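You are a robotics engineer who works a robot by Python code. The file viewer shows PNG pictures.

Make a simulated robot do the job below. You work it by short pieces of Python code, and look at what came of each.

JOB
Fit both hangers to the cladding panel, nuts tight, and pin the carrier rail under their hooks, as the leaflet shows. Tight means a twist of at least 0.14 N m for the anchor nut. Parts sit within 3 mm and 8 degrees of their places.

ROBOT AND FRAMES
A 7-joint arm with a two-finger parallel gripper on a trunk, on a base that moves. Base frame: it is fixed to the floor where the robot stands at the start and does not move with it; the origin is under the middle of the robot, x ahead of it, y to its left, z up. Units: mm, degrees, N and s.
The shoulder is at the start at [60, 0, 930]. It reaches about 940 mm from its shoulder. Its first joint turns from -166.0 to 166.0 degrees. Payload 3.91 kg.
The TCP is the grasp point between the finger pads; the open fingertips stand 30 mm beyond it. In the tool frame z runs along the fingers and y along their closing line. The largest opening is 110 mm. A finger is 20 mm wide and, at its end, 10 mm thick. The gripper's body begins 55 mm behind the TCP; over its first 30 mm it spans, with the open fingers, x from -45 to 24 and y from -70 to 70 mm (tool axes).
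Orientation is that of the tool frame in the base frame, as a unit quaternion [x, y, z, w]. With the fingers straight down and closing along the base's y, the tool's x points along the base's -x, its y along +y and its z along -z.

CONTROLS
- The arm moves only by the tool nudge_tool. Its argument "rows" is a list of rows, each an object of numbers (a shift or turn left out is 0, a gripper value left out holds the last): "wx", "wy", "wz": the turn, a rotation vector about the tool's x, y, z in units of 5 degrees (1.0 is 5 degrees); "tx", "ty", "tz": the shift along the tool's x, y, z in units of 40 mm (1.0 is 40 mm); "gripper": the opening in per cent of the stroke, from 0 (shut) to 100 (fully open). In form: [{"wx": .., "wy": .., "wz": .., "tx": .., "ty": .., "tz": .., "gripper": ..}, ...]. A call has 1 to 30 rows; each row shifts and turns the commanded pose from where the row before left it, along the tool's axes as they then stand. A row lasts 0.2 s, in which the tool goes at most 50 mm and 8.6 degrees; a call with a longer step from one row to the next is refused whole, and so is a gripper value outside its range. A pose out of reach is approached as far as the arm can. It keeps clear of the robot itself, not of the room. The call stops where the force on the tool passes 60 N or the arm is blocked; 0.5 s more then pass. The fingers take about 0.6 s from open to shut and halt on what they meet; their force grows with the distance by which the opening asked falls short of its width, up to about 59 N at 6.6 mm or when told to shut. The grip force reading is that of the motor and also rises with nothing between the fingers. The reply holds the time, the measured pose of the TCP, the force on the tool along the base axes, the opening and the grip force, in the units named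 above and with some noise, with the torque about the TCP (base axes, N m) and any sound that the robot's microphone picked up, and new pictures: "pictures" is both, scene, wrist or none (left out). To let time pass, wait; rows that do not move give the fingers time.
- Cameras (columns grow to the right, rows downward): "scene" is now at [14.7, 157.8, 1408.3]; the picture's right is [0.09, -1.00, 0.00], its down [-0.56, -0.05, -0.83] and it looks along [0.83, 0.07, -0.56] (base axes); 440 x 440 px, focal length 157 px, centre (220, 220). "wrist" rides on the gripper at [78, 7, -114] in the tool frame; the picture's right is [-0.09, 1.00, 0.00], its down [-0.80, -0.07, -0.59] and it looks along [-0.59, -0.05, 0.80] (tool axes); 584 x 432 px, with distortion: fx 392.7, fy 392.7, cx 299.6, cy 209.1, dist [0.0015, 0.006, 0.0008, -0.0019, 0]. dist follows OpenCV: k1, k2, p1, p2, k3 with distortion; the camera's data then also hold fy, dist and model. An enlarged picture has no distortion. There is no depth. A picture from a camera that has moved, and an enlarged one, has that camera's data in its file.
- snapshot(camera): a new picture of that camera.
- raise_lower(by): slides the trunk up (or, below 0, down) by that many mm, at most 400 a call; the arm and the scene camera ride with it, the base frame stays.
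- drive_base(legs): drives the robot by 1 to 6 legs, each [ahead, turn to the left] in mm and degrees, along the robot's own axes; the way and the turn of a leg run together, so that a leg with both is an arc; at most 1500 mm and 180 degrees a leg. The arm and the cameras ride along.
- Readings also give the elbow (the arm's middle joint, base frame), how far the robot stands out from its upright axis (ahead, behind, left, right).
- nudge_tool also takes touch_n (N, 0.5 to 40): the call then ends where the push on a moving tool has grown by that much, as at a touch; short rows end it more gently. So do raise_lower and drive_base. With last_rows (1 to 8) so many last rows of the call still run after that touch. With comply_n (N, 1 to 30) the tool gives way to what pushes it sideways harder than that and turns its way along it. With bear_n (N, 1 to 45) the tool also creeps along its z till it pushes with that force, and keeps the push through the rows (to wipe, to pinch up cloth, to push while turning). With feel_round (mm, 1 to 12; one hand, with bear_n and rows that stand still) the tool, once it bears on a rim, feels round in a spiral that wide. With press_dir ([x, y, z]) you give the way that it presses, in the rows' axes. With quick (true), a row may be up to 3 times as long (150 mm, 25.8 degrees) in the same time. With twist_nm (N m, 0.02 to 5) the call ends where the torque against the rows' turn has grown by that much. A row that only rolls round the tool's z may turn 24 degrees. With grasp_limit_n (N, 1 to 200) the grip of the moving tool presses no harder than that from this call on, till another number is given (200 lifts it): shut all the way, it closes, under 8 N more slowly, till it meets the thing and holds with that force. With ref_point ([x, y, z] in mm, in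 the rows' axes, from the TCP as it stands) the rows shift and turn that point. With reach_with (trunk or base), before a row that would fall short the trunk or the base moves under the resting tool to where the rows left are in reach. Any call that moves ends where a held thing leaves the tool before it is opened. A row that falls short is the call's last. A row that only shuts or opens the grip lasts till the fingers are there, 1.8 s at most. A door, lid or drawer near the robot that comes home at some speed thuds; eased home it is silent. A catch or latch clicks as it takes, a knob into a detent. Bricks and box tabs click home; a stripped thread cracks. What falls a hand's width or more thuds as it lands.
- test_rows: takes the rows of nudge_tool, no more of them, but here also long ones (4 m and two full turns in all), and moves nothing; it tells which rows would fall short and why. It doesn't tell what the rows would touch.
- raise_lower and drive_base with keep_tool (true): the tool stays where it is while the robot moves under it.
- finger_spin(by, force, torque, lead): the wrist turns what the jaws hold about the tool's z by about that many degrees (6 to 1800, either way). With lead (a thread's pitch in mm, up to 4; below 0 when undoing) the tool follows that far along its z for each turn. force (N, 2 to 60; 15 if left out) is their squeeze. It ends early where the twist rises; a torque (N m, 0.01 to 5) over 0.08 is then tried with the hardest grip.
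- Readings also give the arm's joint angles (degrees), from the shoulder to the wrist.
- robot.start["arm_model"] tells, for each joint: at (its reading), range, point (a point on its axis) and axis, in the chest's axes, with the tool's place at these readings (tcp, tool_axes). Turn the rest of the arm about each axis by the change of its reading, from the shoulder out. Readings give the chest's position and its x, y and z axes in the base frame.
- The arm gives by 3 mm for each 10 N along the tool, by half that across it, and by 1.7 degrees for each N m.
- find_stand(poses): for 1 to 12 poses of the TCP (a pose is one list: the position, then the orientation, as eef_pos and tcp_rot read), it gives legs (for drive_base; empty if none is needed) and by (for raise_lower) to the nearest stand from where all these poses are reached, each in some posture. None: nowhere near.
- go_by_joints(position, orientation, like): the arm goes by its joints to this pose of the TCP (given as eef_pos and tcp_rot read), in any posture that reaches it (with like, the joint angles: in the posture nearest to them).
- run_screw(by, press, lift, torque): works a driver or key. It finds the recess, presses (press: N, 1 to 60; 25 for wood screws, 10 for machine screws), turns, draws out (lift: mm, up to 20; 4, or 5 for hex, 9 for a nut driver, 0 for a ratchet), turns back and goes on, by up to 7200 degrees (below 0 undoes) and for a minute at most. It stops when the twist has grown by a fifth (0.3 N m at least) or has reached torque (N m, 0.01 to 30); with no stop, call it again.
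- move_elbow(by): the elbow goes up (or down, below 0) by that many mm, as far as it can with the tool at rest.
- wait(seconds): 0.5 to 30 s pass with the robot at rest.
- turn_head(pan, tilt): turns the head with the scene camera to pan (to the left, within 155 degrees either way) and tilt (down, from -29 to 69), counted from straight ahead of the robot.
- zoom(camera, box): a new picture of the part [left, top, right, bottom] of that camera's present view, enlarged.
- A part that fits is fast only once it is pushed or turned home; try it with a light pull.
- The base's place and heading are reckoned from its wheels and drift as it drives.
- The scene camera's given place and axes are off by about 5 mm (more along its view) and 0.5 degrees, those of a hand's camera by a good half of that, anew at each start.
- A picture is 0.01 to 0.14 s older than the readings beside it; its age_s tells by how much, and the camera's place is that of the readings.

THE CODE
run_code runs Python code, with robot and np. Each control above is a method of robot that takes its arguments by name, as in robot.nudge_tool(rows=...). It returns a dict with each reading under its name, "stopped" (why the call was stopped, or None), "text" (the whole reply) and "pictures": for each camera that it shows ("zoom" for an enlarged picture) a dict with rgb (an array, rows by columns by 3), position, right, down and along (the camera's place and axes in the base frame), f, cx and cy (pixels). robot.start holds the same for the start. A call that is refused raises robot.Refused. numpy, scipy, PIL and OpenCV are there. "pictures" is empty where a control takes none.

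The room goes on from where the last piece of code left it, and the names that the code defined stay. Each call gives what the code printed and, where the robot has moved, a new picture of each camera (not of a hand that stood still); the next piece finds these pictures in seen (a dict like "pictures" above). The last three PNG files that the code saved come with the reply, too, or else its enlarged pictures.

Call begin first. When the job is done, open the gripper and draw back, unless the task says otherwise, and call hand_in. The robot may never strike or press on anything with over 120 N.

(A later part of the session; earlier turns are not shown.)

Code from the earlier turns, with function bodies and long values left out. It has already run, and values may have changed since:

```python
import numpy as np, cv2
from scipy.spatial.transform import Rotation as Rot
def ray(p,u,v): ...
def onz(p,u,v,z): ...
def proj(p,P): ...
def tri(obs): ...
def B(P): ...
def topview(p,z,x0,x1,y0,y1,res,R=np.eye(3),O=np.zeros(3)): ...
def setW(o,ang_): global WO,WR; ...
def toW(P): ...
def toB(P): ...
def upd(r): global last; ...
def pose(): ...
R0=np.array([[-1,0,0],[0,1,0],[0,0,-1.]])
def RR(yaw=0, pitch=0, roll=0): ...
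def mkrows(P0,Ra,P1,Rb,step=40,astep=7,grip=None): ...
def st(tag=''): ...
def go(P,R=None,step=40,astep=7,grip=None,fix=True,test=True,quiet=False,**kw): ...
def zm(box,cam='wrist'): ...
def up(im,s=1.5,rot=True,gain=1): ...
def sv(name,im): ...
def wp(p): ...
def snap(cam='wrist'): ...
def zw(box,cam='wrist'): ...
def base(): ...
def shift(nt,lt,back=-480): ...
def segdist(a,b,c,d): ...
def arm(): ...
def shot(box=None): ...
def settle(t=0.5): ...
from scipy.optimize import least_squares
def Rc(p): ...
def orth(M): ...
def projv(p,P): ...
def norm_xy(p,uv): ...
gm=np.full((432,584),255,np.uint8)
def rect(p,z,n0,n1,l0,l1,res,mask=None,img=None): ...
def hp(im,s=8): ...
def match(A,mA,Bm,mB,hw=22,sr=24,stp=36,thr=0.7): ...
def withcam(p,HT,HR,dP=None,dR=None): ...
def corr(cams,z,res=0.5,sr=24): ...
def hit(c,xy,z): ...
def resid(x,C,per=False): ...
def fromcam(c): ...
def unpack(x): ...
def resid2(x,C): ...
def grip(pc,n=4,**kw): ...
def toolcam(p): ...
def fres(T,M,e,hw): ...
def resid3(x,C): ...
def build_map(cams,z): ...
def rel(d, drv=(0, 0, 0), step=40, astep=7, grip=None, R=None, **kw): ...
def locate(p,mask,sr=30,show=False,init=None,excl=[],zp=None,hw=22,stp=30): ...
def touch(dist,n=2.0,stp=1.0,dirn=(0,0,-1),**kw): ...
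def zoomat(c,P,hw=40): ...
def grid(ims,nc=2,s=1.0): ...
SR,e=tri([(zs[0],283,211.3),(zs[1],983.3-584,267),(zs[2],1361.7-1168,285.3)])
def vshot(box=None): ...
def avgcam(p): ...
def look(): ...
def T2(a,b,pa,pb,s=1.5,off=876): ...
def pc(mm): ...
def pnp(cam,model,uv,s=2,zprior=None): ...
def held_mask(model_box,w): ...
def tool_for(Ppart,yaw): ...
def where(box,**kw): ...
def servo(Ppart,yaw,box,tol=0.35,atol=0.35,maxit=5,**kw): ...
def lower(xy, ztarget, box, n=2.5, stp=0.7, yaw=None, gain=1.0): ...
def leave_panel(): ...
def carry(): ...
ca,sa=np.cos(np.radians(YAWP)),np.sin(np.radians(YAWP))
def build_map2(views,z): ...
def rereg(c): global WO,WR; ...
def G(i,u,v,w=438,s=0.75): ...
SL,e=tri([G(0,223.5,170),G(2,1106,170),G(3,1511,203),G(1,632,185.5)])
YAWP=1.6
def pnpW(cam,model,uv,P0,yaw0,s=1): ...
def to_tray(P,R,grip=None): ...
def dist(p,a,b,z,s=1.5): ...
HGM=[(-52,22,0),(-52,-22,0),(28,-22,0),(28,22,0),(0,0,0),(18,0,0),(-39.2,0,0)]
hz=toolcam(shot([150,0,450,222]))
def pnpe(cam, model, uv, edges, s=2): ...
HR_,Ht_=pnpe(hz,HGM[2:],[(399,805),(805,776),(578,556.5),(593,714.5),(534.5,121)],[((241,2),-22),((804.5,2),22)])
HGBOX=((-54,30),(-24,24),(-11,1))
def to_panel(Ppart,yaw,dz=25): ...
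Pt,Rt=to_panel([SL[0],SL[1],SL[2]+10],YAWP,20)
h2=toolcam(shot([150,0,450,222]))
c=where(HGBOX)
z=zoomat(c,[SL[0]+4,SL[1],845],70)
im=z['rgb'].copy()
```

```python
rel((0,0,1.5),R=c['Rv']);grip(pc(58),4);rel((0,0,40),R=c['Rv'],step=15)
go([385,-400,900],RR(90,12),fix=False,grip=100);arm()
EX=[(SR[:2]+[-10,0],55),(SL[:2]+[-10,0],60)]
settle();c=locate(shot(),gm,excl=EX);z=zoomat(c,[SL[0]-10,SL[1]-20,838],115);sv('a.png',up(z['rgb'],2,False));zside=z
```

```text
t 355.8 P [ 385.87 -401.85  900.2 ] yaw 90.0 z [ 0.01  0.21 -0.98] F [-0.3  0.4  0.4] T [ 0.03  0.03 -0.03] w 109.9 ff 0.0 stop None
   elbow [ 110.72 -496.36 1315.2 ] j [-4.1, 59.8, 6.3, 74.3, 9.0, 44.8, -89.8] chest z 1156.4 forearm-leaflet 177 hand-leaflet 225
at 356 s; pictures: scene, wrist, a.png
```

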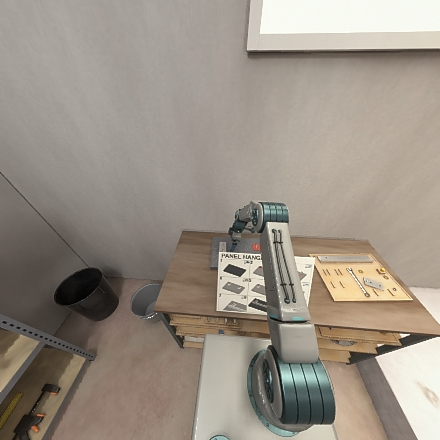

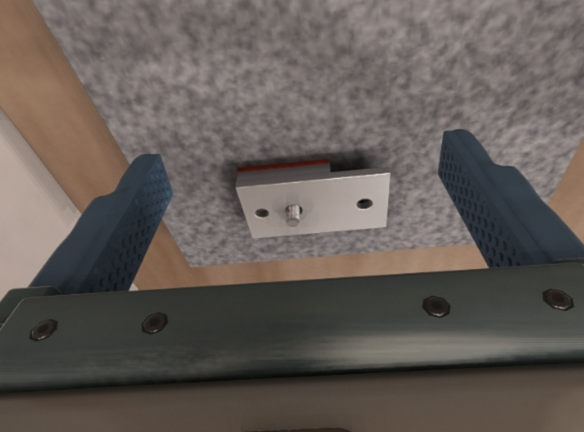

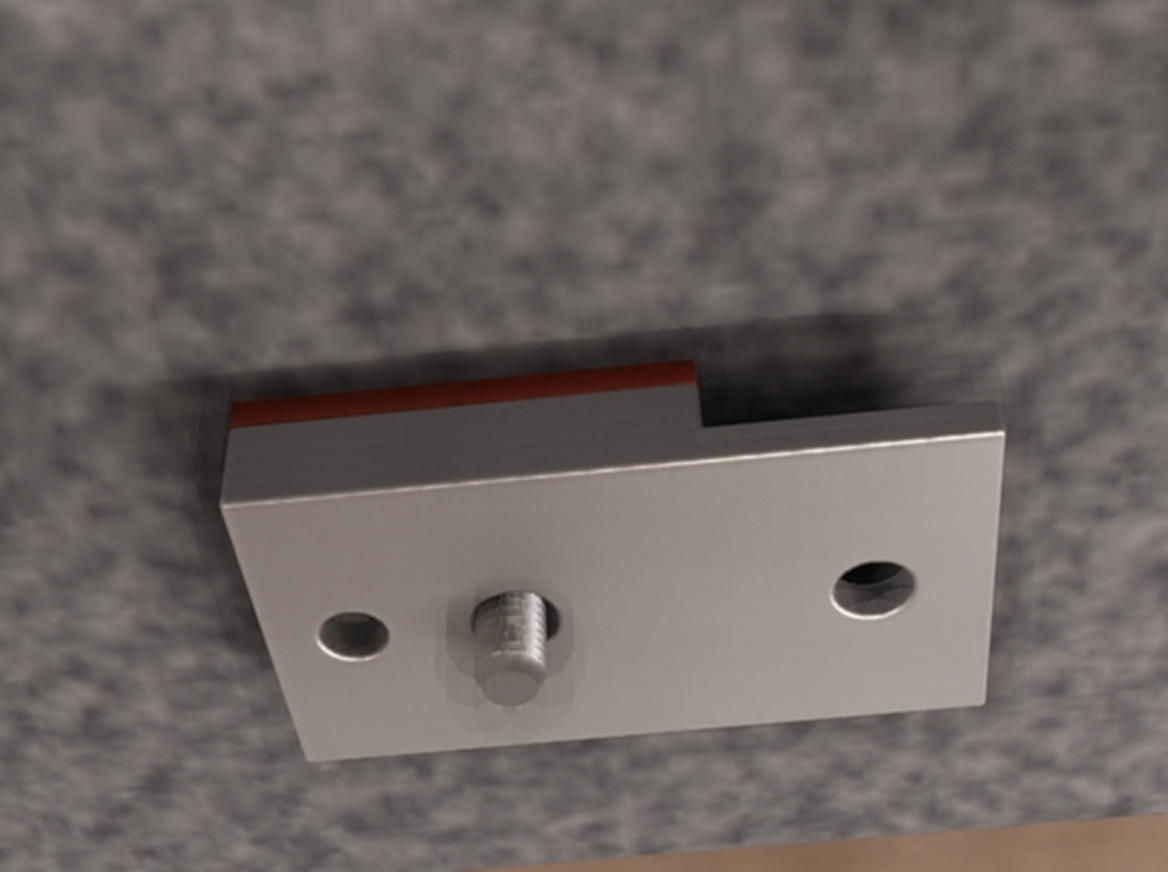

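```python
hL=pnpW(z,[HGM[1],HGM[0],HGM[2],HGM[3],HGM[5],HGM[6]],[(1004,433),(986,705),(221,506),(310,762),(353.5,636.5),(873.5,590)],[396,-339,844],1,s=2)
for uv in [(701,427),(696,384),(694,361),(999,402)]:
    o,d=ray(z,uv[0]/2,uv[1]/2);nn=np.array([-sa,ca,0]);P0=np.array(hL[:3])-22*nn;print(o+d*((P0-o)@nn)/(d@nn))
go([385,-420,960],RR(0,0),fix=False,quiet=True);leave_panel();carry();shift(-298,-800)
go([330,-620,1170],RR(0,0),fix=False,quiet=True);go([330,-560,1000],RR(0,0),fix=False,quiet=True);arm()
settle();c=locate(shot(),gm,excl=EX,sr=50);rereg(c)
to_tray([170,-1175,905],RR(0,0),grip=100)
c=look();th=[(c,zoomat(c,[200,-1175,820],120))]
go([205,-1205,905],RR(70,0),fix=False);arm()
c=look();th.append((c,zoomat(c,[200,-1175,820],120)))
sv('a.png',grid([t[1]['rgb'] for t in th],2,1.5))
```

```text
in bench [ 394.91 -338.65  844.77   -0.36    0.4     1.86] res 1.26
[ 373.49 -361.21  839.99]
[ 373.57 -361.21  833.38]
[ 373.54 -361.21  829.74]
[ 343.26 -361.99  840.52]
base [-295.2 -802.3   -0.5] None [454.0, 257.0, 258.0, 258.0]
   elbow [  29.88 -632.58 1373.9 ] j [-35.3, 50.5, -19.8, 77.0, 18.4, 55.7, 11.4] chest z 1155.6 forearm-leaflet 216 hand-leaflet 172
rereg shift [-2.67 -1.2   0.02] yaw -0.01 base [-297.8 -803.5   -0.5]
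 t 388.8 P [  170.11 -1175.36   905.  ] yaw 0.2 z [-0.  0. -1.] F [ 0.4 -0.1 -0.5] T [-0.01 -0.    0.  ] w 109.9 ff 0.1 stop None
   elbow [  45.01 -959.89 1358.8 ] j [26.0, 52.6, -23.0, 93.9, 29.1, 39.6, -64.1] chest z 1155.9 forearm-leaflet 355 hand-leaflet 411
 t 391.7 P [  204.85 -1202.84   905.7 ] yaw 69.9 z [ 0. -0. -1.] F [0.3 0.2 0.2] T [-0.02  0.04  0.03] w 109.9 ff 0.0 stop None
   elbow [   22.44 -1010.54  1340.9 ] j [37.2, 55.0, -7.1, 83.0, 8.5, 42.4, -117.9] chest z 1155.7 forearm-leaflet 383 hand-leaflet 440
at 392 s; pictures: scene, wrist, a.png
```

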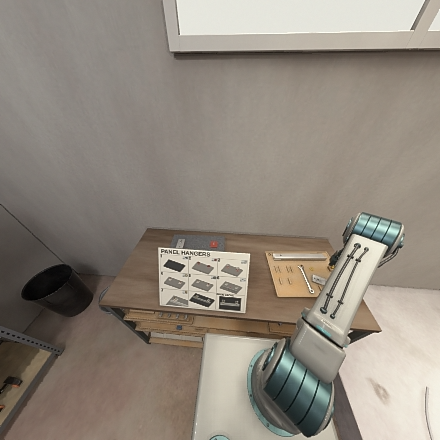

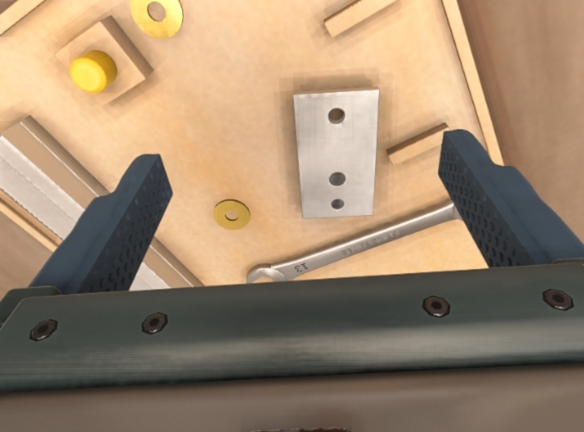

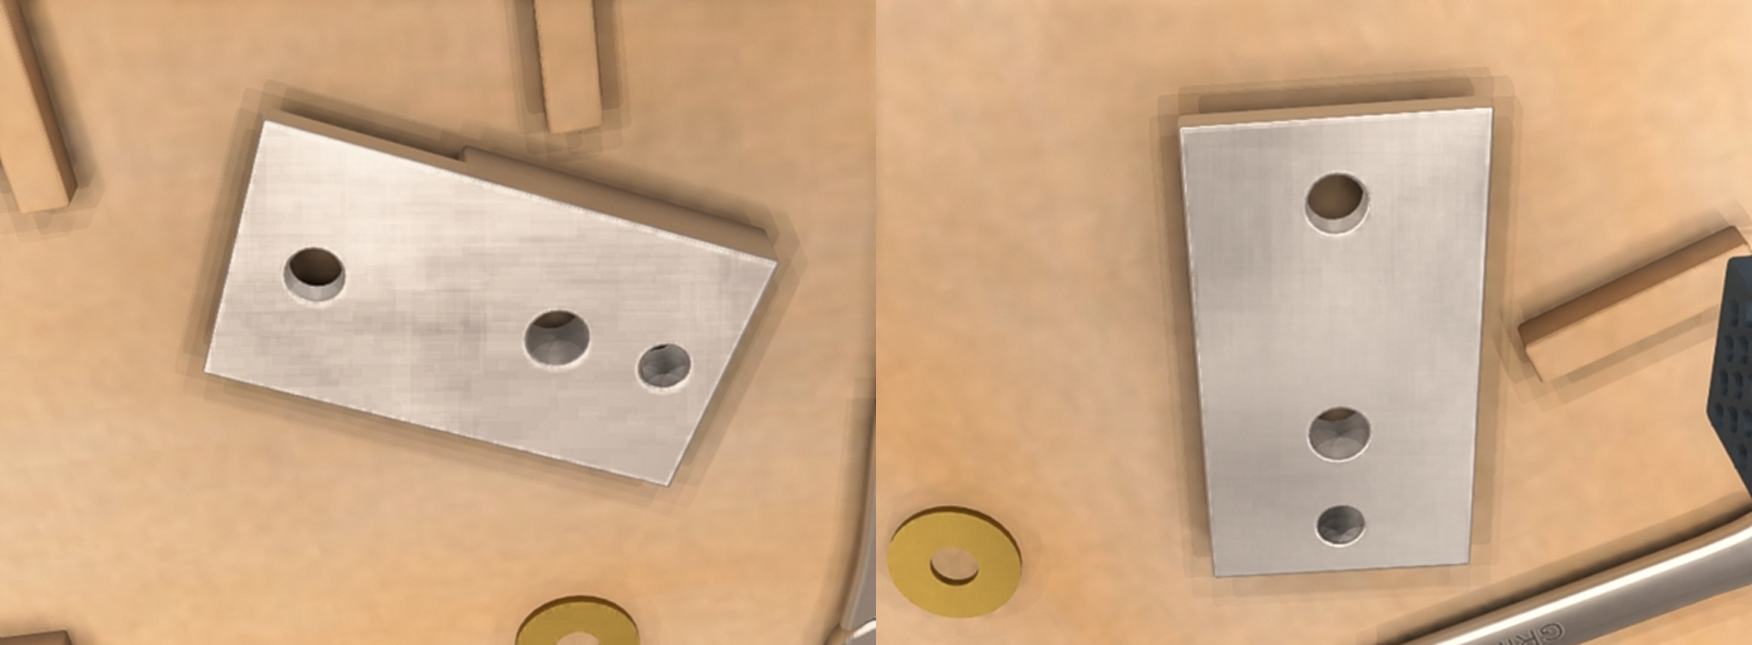

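```python
a,b=th[0][1],th[1][1]
pts={}
for nm,pa,pb in [('big',(557,339.5),(1339.5,434)),('small',(664,368),(1340.5,526)),('pin',(314.5,275),(1337.5,204)),('c1',(668,487),(1215,577)),('c2',(777,263),(1469,563)),('c3',(265,121),(1493,107)),('c4',(204,372),(1179,128)),('rib',(602,124),(1543,381))]:
    P,e=T2(a,b,pa,pb);pts[nm]=P;print(nm,P,e)
hgR=pts;yaw=np.degrees(np.arctan2(*(pts['small']-pts['pin'])[[1,0]]));u=np.array([np.cos(np.radians(yaw)),np.sin(np.radians(yaw)),0]);print(yaw,(pts['rib']-pts['big'])@u)
g=hgR['big']+11*u
go([g[0],g[1],880],RR(yaw,0),fix=False,grip=pc(52),quiet=True)
go([g[0],g[1],856],RR(yaw,0),step=10);arm()
c=look();z=zoomat(c,hgR['big']-10*u,150);sv('a.png',up(z['rgb'],1.5,False))
```

```text
big [  203.   -1156.71   821.85] [0.25, 0.25]
small [  209.44 -1140.14   822.17] [0.32, 0.32]
pin [  188.92 -1192.71   821.5 ] [0.21, 0.21]
c1 [  232.97 -1138.98   821.71] [0.36, 0.36]
c2 [  192.56 -1123.7    822.2 ] [0.3, 0.3]
c3 [  164.35 -1196.66   821.49] [0.06, 0.06]
c4 [  204.77 -1212.26   820.81] [0.3, 0.3]
rib [  170.78 -1149.05   816.86] [0.16, 0.16]
68.6758661719246 -4.577348145224605
 t 395.8 P [  207.75 -1145.85   855.4 ] yaw 68.7 z [ 0. -0. -1.] F [ 0.9 -0.1 -0.9] T [ 0.01 -0.03  0.01] w 52.4 ff 0.1 stop None
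   elbow [  46.22 -988.99 1332.7 ] j [31.9, 57.2, -7.7, 90.1, 11.8, 33.2, -115.0] chest z 1156.0 forearm-leaflet 336 hand-leaflet 383
at 396 s; pictures: scene, wrist, a.png
```

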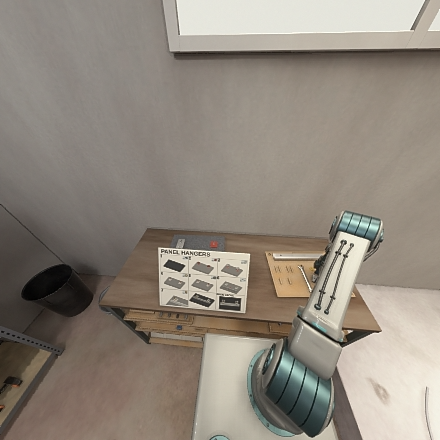

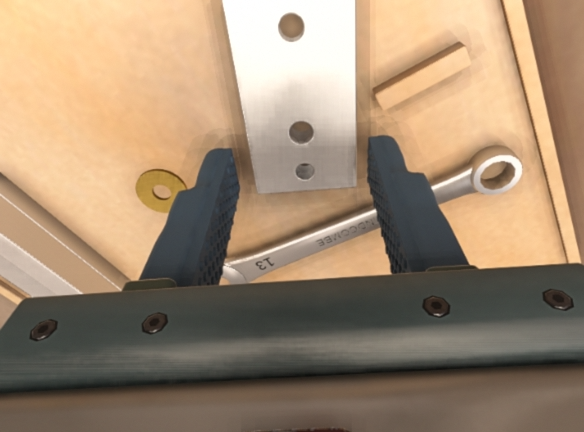

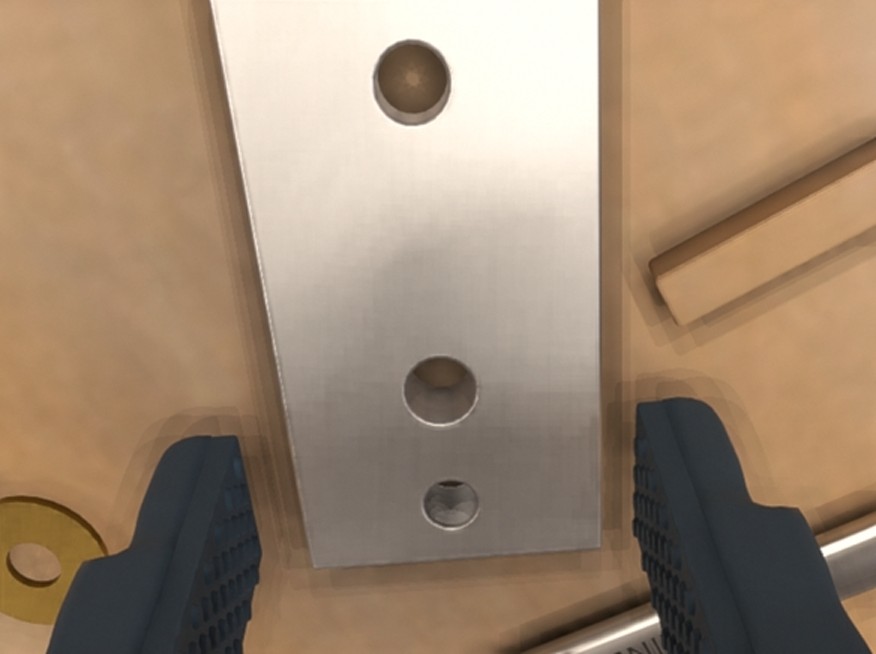

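```python
tz=toolcam(z)
Rm,t=pnpe(tz,HGM[2:],[(313,568),(601,547),(440.5,391),(451.5,505),(412,83)],[((209,2),-22),((599,2),22)],s=1.5)
def intool(tz,u,v,h):
    o,d=ray(tz,u,v);return o+d*(h-o[2])/d[2]
print(intool(tz,640/1.5,603/1.5,t[2]+7),intool(tz,830/1.5,528/1.5,t[2]+7))
R=pose()[1];d=R@(t-[11,0,23]);print(d)
ok=rel(d,step=1,touch_n=2.5);settle();st()
if ok:
    grip(0,6,grasp_limit_n=45);st()
    rel((0,0,18),step=6);settle(1);st()
hz=toolcam(shot([150,0,450,222]));sv('a.png',up(hz['rgb'],2,False))
```

```text
in tool [10.98  0.85 36.14  0.18 -0.12  0.08] res 1.75
[-33.12  30.06  43.14] [-21.16  59.45  43.14]
[ -0.75   0.28 -13.14]
 t 400.0 P [  206.43 -1144.78   843.2 ] yaw 68.7 z [ 0. -0. -1.] F [-0.4  0.2 -0.1] T [ 0.    0.   -0.01] w 52.4 ff 0.1 stop None
 t 401.7 P [  206.69 -1145.25   843.2 ] yaw 68.7 z [ 0. -0. -1.] F [ 0.1 -0.2  0.3] T [-0.02  0.03  0.  ] w 43.4 ff 40.7 stop None
 t 403.8 P [  207.98 -1144.62   860.  ] yaw 68.7 z [ 0. -0. -1.] F [-0.2  0.  -0.8] T [-0.   -0.04  0.02] w 43.4 ff 40.7 stop None
at 404 s; pictures: scene, wrist, a.png
```

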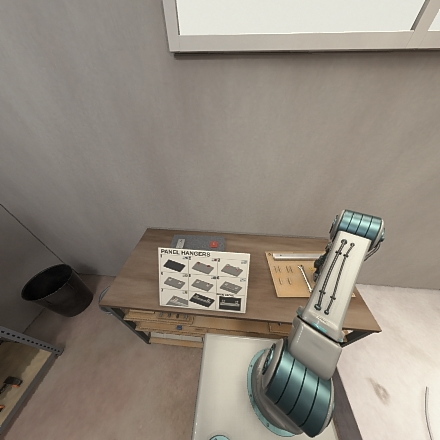

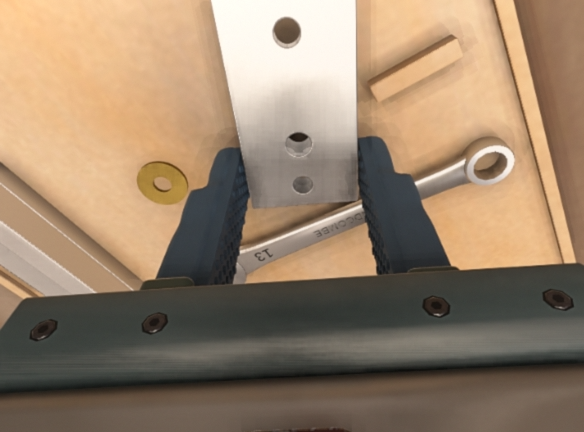

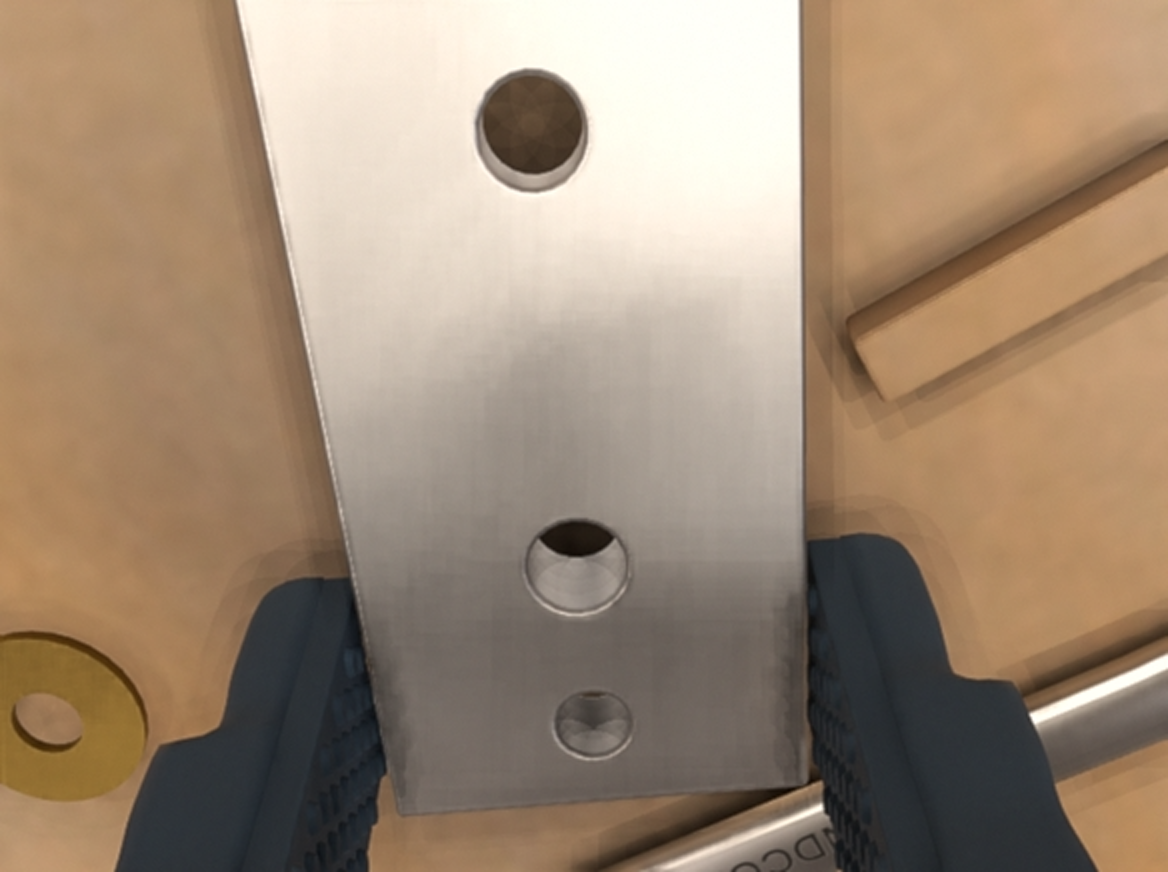

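```python
HR_,Ht_=pnpe(hz,HGM[2:],[(399,816),(808,786),(578,567),(594,724.5),(531.5,130.5)],[((235.5,2),-22),((802,2),22)])
Pt,Rt=to_panel([SR[0],SR[1],SR[2]+11],YAWP,20);arm()
go(Pt,Rt,fix=False,step=20);arm()
c=servo([SR[0],SR[1],SR[2]+11+3],YAWP,HGBOX)
def overlay(model,box=[150,0,450,222]):
    h2=toolcam(shot(box));im=h2['rgb'].copy()
    for q in projv(h2,np.array(model)@HR_.T+Ht_): cv2.drawMarker(im,tuple(np.round(q).astype(int)),(255,0,0),cv2.MARKER_CROSS,12,1)
    return im
sv('b.png',overlay(HGM[2:]))
```

```text
in tool [12.09 -0.09 23.93  0.38 -0.63  0.35] res 0.64
   elbow [  78.85 -654.42 1299.8 ] j [-27.3, 62.4, -14.7, 51.7, 13.6, 67.9, 13.6] chest z 1156.5 forearm-leaflet 213 hand-leaflet 243
 t 414.1 P [ 414.39 -559.29  907.6 ] yaw 1.3 z [-0.01 -0.01 -1.  ] F [-0.4 -0.5 -0.2] T [-0.    0.03  0.01] w 43.4 ff 40.2 stop None
   elbow [ 101.33 -653.78 1240.5 ] j [-26.0, 71.6, -13.5, 47.0, 13.9, 63.3, 13.7] chest z 1156.5 forearm-leaflet 153 hand-leaflet 255
servo it 4 part [ 401.93 -559.71  868.82] err [0.03 0.18 0.36] rot [-0.    0.02 -0.23] n 34 F [ 0.22  0.31 -1.21]
at 419 s; pictures: scene, wrist, b.png
```

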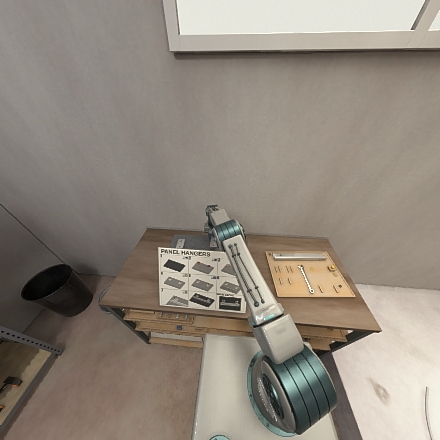

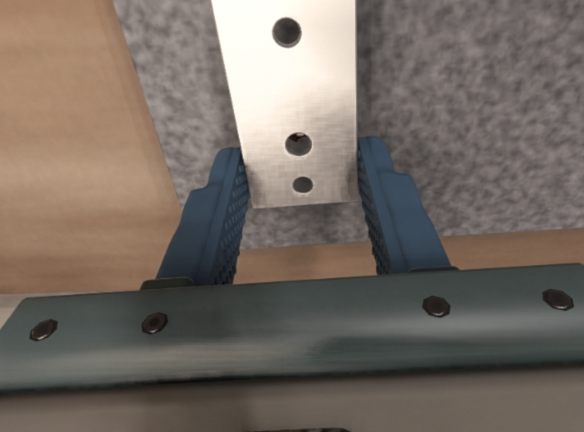

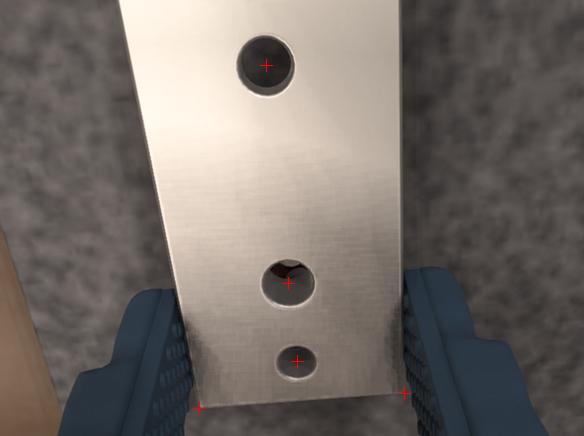

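```python
for zt,n in ((862,3),(854,4),(848,5),(843,5)):
    ok,c=lower(SR[:2],zt,HGBOX,n=n,yaw=YAWP)
    if not ok: break
arm()
if c['Ppart'][2]<845.2:
    grip(pc(58),4);rel((0,0,40),R=c['Rv'],step=15)
    go([385,-600,900],RR(90,5),fix=False,grip=100);arm()
    settle();c=locate(shot(),gm,excl=EX);z=zoomat(c,[SR[0]-10,SR[1]-10,838],115);sv('a.png',up(z['rgb'],1.5,False))
```

```text
lower True part [ 401.91 -559.6   862.38] exy [-0.05 -0.07] rot [-0.01 -0.05  1.33] F [ 0.3 -0.  -0.9]
lower True part [ 401.71 -559.6   853.58] exy [-0.25 -0.07] rot [-0.02 -0.04  1.33] F [ 0.4  0.4 -1.2]
lower True part [ 401.9  -560.16  848.57] exy [-0.07 -0.63] rot [0.16 0.34 1.87] F [ 0.4  2.2 -0.6]
lower True part [ 401.89 -560.09  844.62] exy [-0.08 -0.55] rot [0.18 0.08 1.8 ] F [-0.2 -0.1  2.2]
   elbow [ 105.48 -653.4  1213.3 ] j [-25.4, 75.9, -12.7, 44.5, 14.1, 61.5, 13.5] chest z 1155.7 forearm-leaflet 125 hand-leaflet 256
 t 437.3 P [ 384.05 -599.82  900.8 ] yaw 90.2 z [-0.    0.08 -1.  ] F [-0.2 -0.2  0.6] T [0.   0.02 0.03] w 110.1 ff 0.1 stop None
   elbow [ 106.71 -714.36 1299.8 ] j [-13.7, 63.6, 6.3, 66.0, -1.6, 49.4, -72.9] chest z 1162.6 forearm-leaflet 172 hand-leaflet 224
at 438 s; pictures: scene, wrist, a.png
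```

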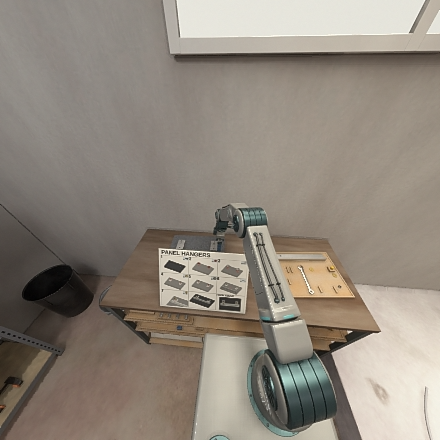

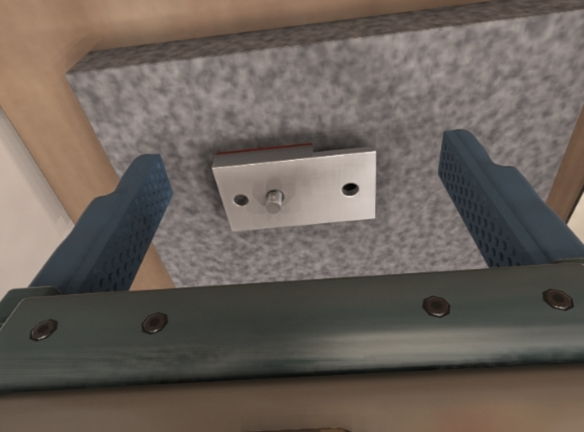

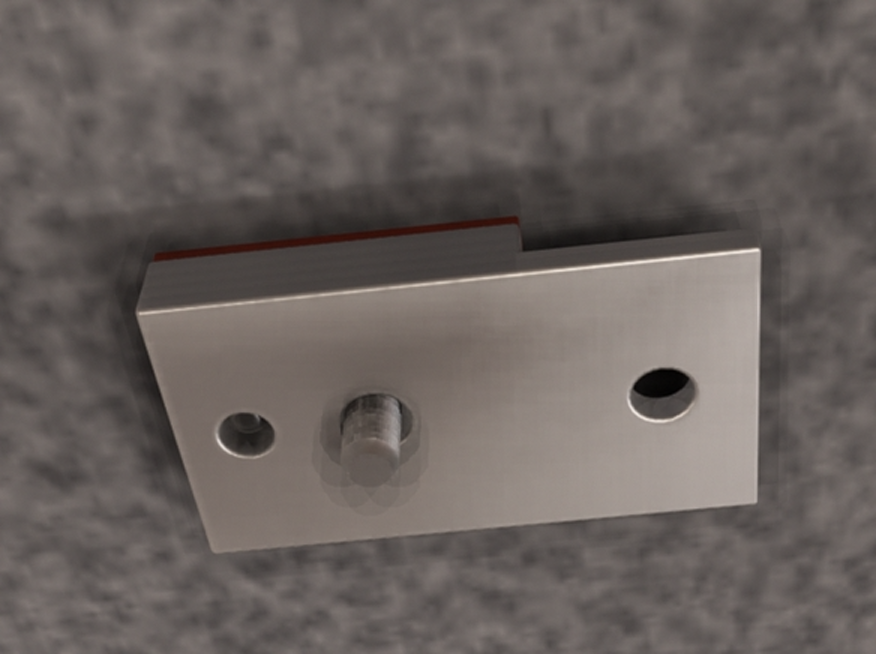

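```python
hR=pnpW(z,[HGM[1],HGM[0],HGM[2],HGM[3],HGM[5],HGM[6]],[(761,248),(758,503),(136,314),(213,553),(246,435.5),(662.5,395.5)],[402,-559,844],1,s=1.5)
go([385,-600,960],RR(0,0),fix=False,quiet=True)
to_tray([265,-1160,880],RR(0,0),grip=pc(34))
W1=np.array([275,-1157,811.])
c=look();z=zoomat(c,W1,60);sv('a.png',up(z['rgb'],1.5,False))
```

```text
in bench [ 401.22 -559.45  844.94   -0.87    0.06    1.7 ] res 1.13
 t 448.9 P [  262.45 -1161.16   879.3 ] yaw -0.1 z [-0.  0. -1.] F [ 0.1 -0.6  0.4] T [-0.03 -0.   -0.01] w 34.0 ff 0.0 stop None
   elbow [  81.24 -958.91 1304.5 ] j [23.1, 62.6, -20.3, 76.3, 25.4, 45.7, -51.4] chest z 1164.3 forearm-leaflet 316 hand-leaflet 410
at 449 s; pictures: scene, wrist, a.png
```

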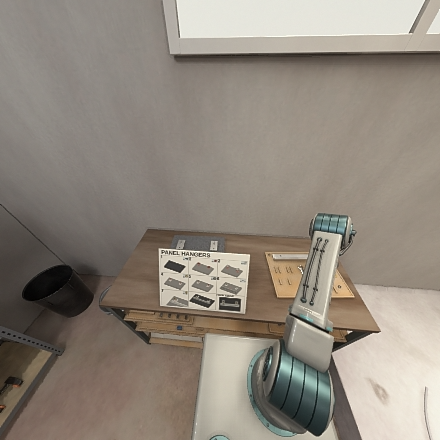

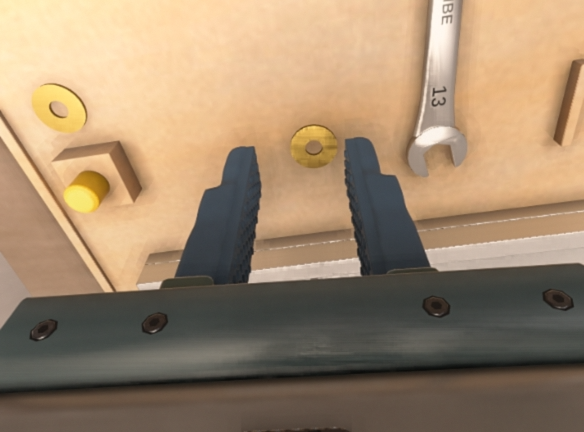

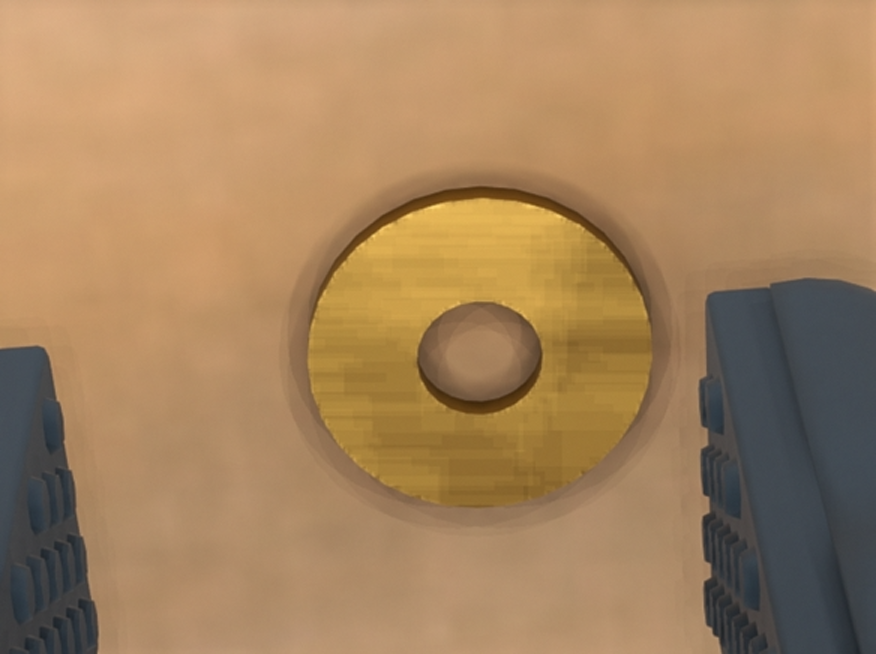

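```python
W1=onz(z,480/1.5,357.5/1.5,811);print(W1,dist(z,(308,355),(653,352),811),dist(z,(418,358),(543,356),811))
for h in (0,1.5,2,2.5): print(h,onz(z,480/1.5,186/1.5,811-h)-onz(z,480/1.5,198/1.5,811))
print('W2',onz(c,60,108,811),'pin top',onz(c,82,197,840))
go([W1[0],W1[1],846],RR(0,0),step=12,fix=False)
c=look();z=zoomat(c,W1,60)
def yellow(z):
    im=z['rgb'].astype(int);hsv=cv2.cvtColor(z['rgb'],cv2.COLOR_RGB2HSV)
    m=((hsv[...,0]>=17)&(hsv[...,0]<=35)&(hsv[...,1]>135)).astype(np.uint8)
    m=cv2.morphologyEx(m,cv2.MORPH_CLOSE,np.ones((5,5),np.uint8))
    k=max(cv2.findContours(m,cv2.RETR_EXTERNAL,cv2.CHAIN_APPROX_NONE)[0],key=cv2.contourArea);return cv2.fitEllipse(k)
e=yellow(z);print(e);tz=toolcam(z);t=intool(tz,*e[0],c['P'][2]-810.2);print(t)
sv('a.png',z['rgb'])
```

```text
[  277.5  -1154.39   811.  ] 23.97 8.69
0 [-0.86  0.06  0.  ]
1.5 [-0.18  0.06 -1.5 ]
2 [ 0.04  0.06 -2.  ]
2.5 [ 0.27  0.06 -2.5 ]
W2 [  246.05 -1272.51   811.  ] pin top [  278.21 -1262.41   840.  ]
 t 450.6 P [  276.03 -1151.16   845.4 ] yaw -0.1 z [-0.  0. -1.] F [ 0.1 -0.3 -0.1] T [ 0.   -0.03  0.05] w 34.0 ff 0.0 stop None
((305.03271484375, 217.6073455810547), (246.76651000976562, 278.8318786621094), 90.8856430053711)
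[-1.92 -2.1  34.94]
at 451 s; pictures: scene, wrist, a.png
```

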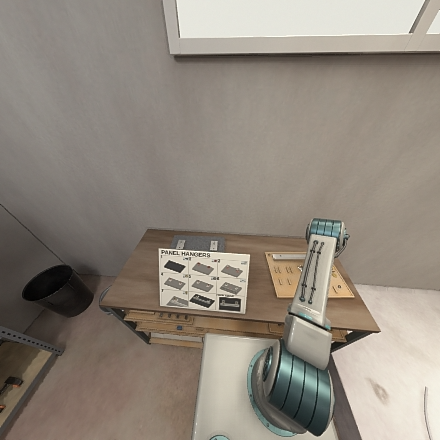

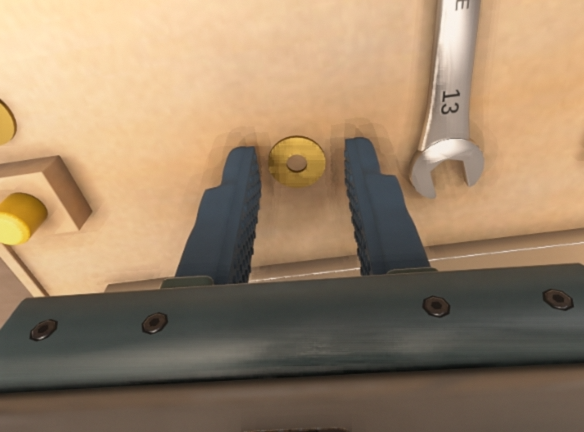

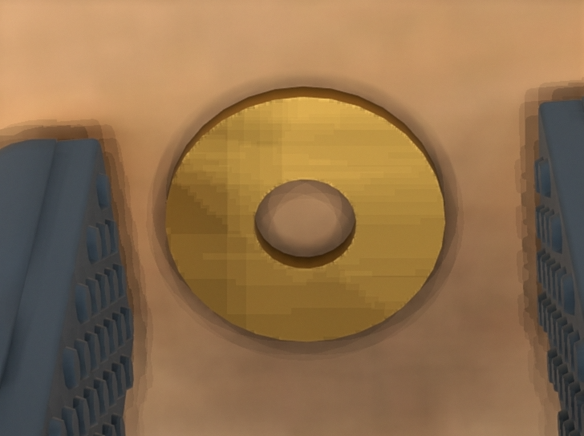

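```python
R=pose()[1];rel(R@np.array([t[0],t[1],1.0]))
print(touch(10,2,0.5));settle();st()
rel((0,0,-0.5));st()
grip(0,6,grasp_limit_n=20);st()
rel((0,0,12),step=4);settle();st()
hz=toolcam(shot([250,128,350,202]));sv('a.png',up(hz['rgb'],2,False))
```

```text
True
 t 455.2 P [  278.84 -1154.84   839.2 ] yaw -0.1 z [-0. -0. -1.] F [-0.6 -0.3  0.6] T [-0.03  0.03 -0.03] w 34.0 ff 0.2 stop None
 t 455.4 P [  278.84 -1154.84   839.2 ] yaw -0.1 z [-0. -0. -1.] F [-0.6 -0.1  1.5] T [-0.02  0.   -0.02] w 34.0 ff 0.1 stop None
 t 457.6 P [  278.61 -1154.01   839.8 ] yaw -0.1 z [ 0.  0. -1.] F [-0.3  0.2  0.6] T [-0.02 -0.01 -0.01] w 21.6 ff 16.2 stop None
 t 459.0 P [  279.43 -1153.64   850.9 ] yaw -0.1 z [ 0.  0. -1.] F [-0.1 -0.3 -0.2] T [-0.01  0.01  0.  ] w 21.6 ff 16.2 stop None
at 459 s; pictures: scene, wrist, a.png
```

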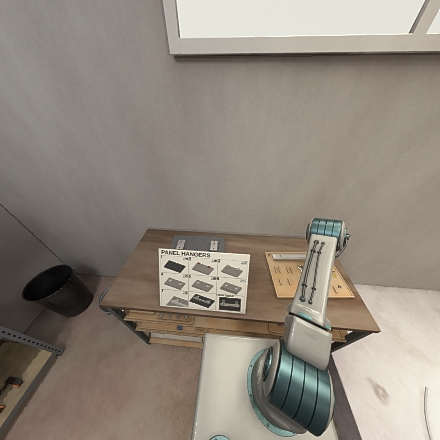

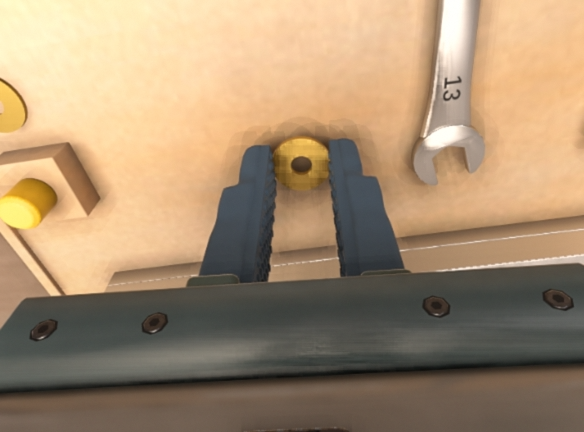

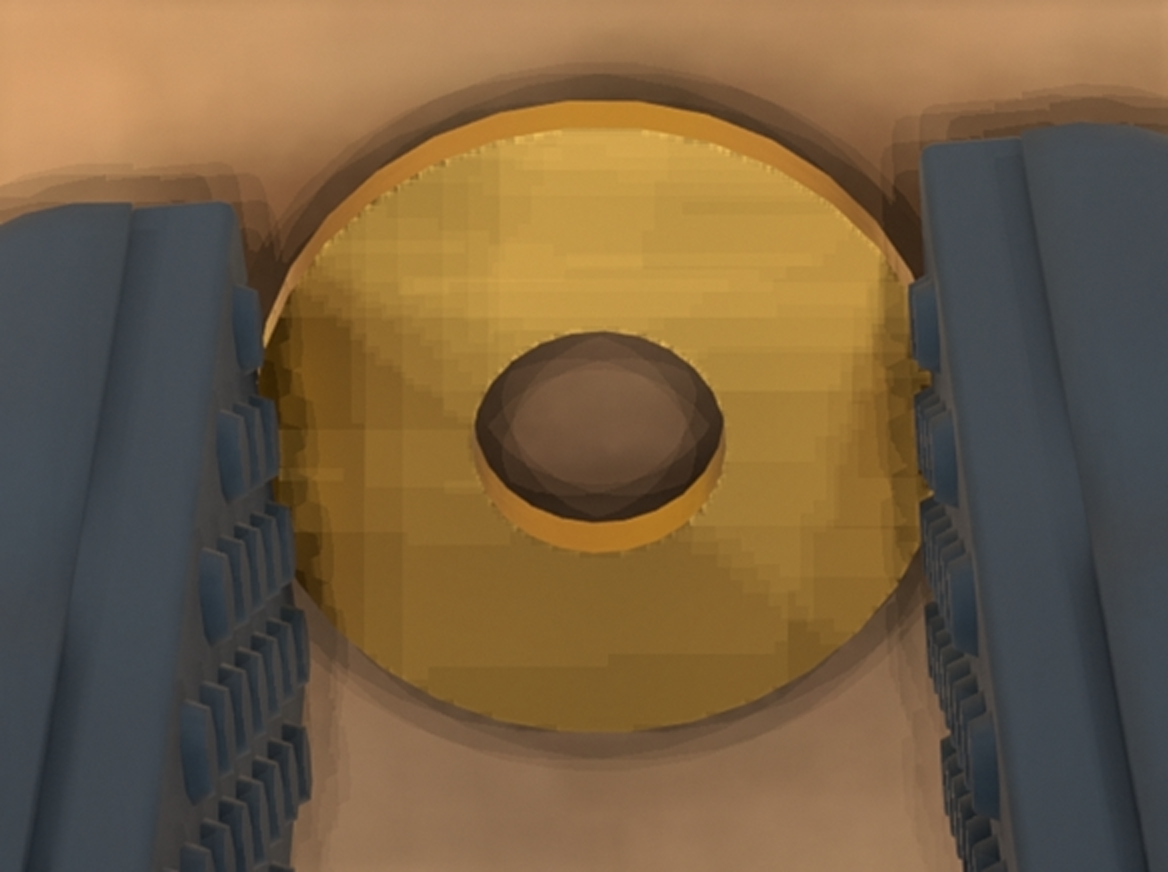

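```python
def I(u,v,h,s=2): return intool(hz,(u+0.5)/s-0.5,(v+0.5)/s-0.5,h)
a_,b_=I(590,127,28.5),I(610,731,28.5);print(a_,b_,np.linalg.norm(a_-b_),(a_+b_)/2);print(I(599.5,441,28.5),np.linalg.norm(I(473,443,28.5)-I(726,438,28.5)))
Ht_=(I(597,330,28.5)+I(602,552,28.5))/2;Ht_[1]=I(599.5,441,28.5)[1];HR_=R0.copy();print(Ht_)
WBOX=((-13,13),(-13,13),(-3,1));WM=[(0,0,0),(12,0,0),(-12,0,0)]
Pt,Rt=to_panel([SR[0],SR[1],SR[2]+2],YAWP,20);arm()
go(Pt,Rt,fix=False,step=20);arm()
c=servo([SR[0],SR[1],SR[2]+2+2],YAWP,WBOX,tol=0.3,atol=0.7)
sv('b.png',overlay(WM,[250,128,350,202]))
```

```text
[12.09  0.66 28.5 ] [-11.8   -0.67  28.5 ] 23.92293951694388 [ 0.15 -0.01 28.5 ]
[ 0.21 -0.03 28.5 ] 8.730523512815637
[ 0.14 -0.03 28.5 ]
   elbow [  74.   -644.98 1313.6 ] j [-29.0, 61.2, -16.1, 57.5, 15.7, 62.9, 11.9] chest z 1163.2 forearm-leaflet 212 hand-leaflet 231
 t 468.4 P [ 401.44 -557.84  903.9 ] yaw 1.9 z [ 0.  0. -1.] F [-0.5 -0.3  0. ] T [-0.03 -0.   -0.04] w 21.6 ff 16.3 stop None
   elbow [  93.69 -644.93 1255.9 ] j [-27.5, 70.0, -14.7, 52.7, 16.2, 58.7, 11.9] chest z 1163.1 forearm-leaflet 155 hand-leaflet 241
servo it 5 part [ 401.93 -560.11  860.03] err [ 0.03  0.58 -0.85] rot [0.03 0.02 0.11] n 47 F [-0.14  0.18 -0.51]
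at 474 s; pictures: scene, wrist, b.png
```

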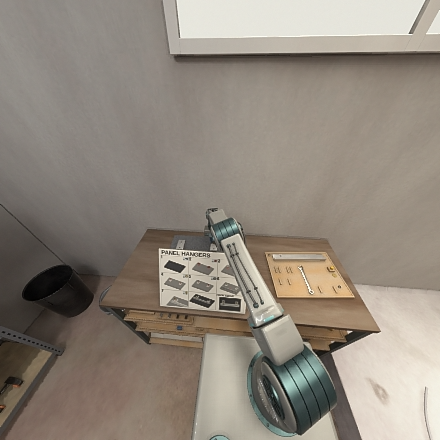

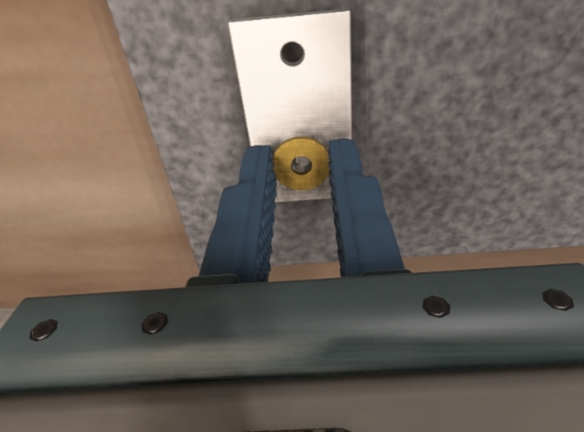

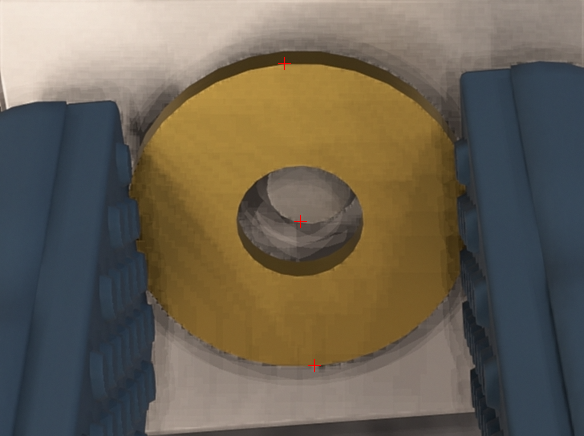

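```python
for zt,n in ((857.6,2),(855,3),(851,4),(846,4)):
    ok,c=lower(SR[:2],zt,WBOX,n=n,stp=0.5,gain=0.7)
    if not ok: break
sv('b.png',overlay(WM,[250,128,350,202]))
```

```text
lower True part [ 402.16 -559.76  858.22] exy [ 0.2  -0.22] rot [-0.02 -0.01  1.48] F [ 0.1  0.5 -0.2]
lower True part [ 402.67 -559.78  853.66] exy [ 0.7  -0.25] rot [0.02 0.   1.5 ] F [ 0.2  0.3 -0.1]
lower True part [ 401.93 -559.31  851.76] exy [-0.04  0.22] rot [0.04 0.01 1.5 ] F [ 0.1  0.1 -0.2]
lower False part [ 401.66 -559.56  847.63] exy [-0.3  -0.03] rot [0.03 0.03 1.5 ] F [-0.2 -0.7  0.5]
at 486 s; pictures: scene, wrist, b.png
```

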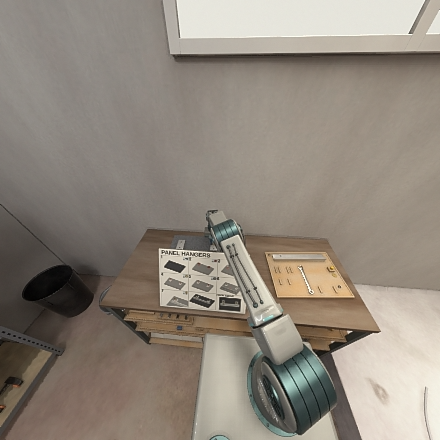

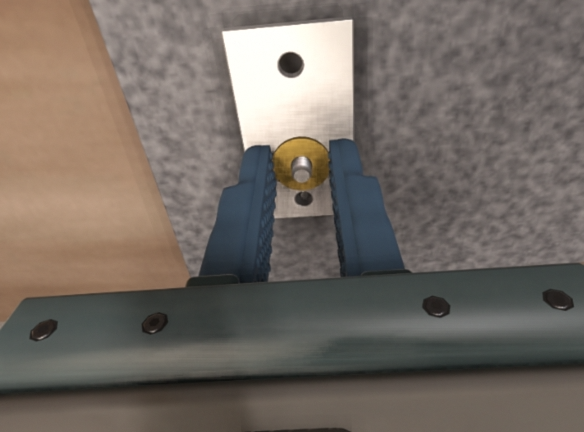

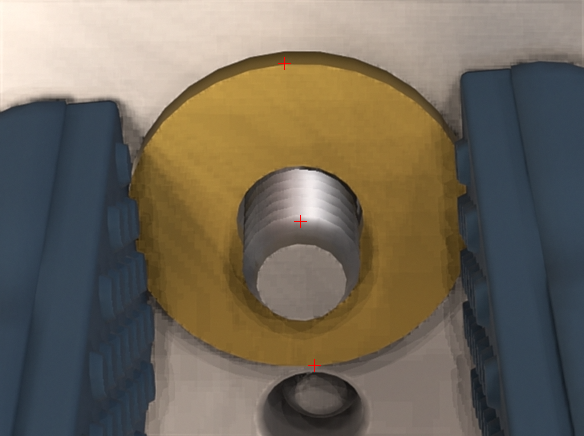

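```python
grip(pc(32),4);rel((0,0,30),R=c['Rv'],step=10);settle();c=locate(shot(),held_mask(None,32),excl=EX);za=zoomat(c,[SR[0],SR[1],848],50)
to_tray([243,-1272,885],RR(0,0),grip=pc(33))
c=look();z=zoomat(c,[250,-1272,811],100);sv('a.png',grid([za['rgb'],z['rgb']],2,1.5))
```

```text
t 497.4 P [  242.59 -1274.6    882.7 ] yaw 0.0 z [ 0.   -0.01 -1.  ] F [-0.1  0.3 -0.1] T [ 0.02 -0.   -0.02] w 32.6 ff 0.1 stop None
   elbow [   54.98 -1030.08  1258.4 ] j [34.8, 70.3, -20.0, 57.8, 23.0, 55.0, -55.6] chest z 1164.3 forearm-leaflet 352 hand-leaflet 515
at 498 s; pictures: scene, wrist, a.png
```

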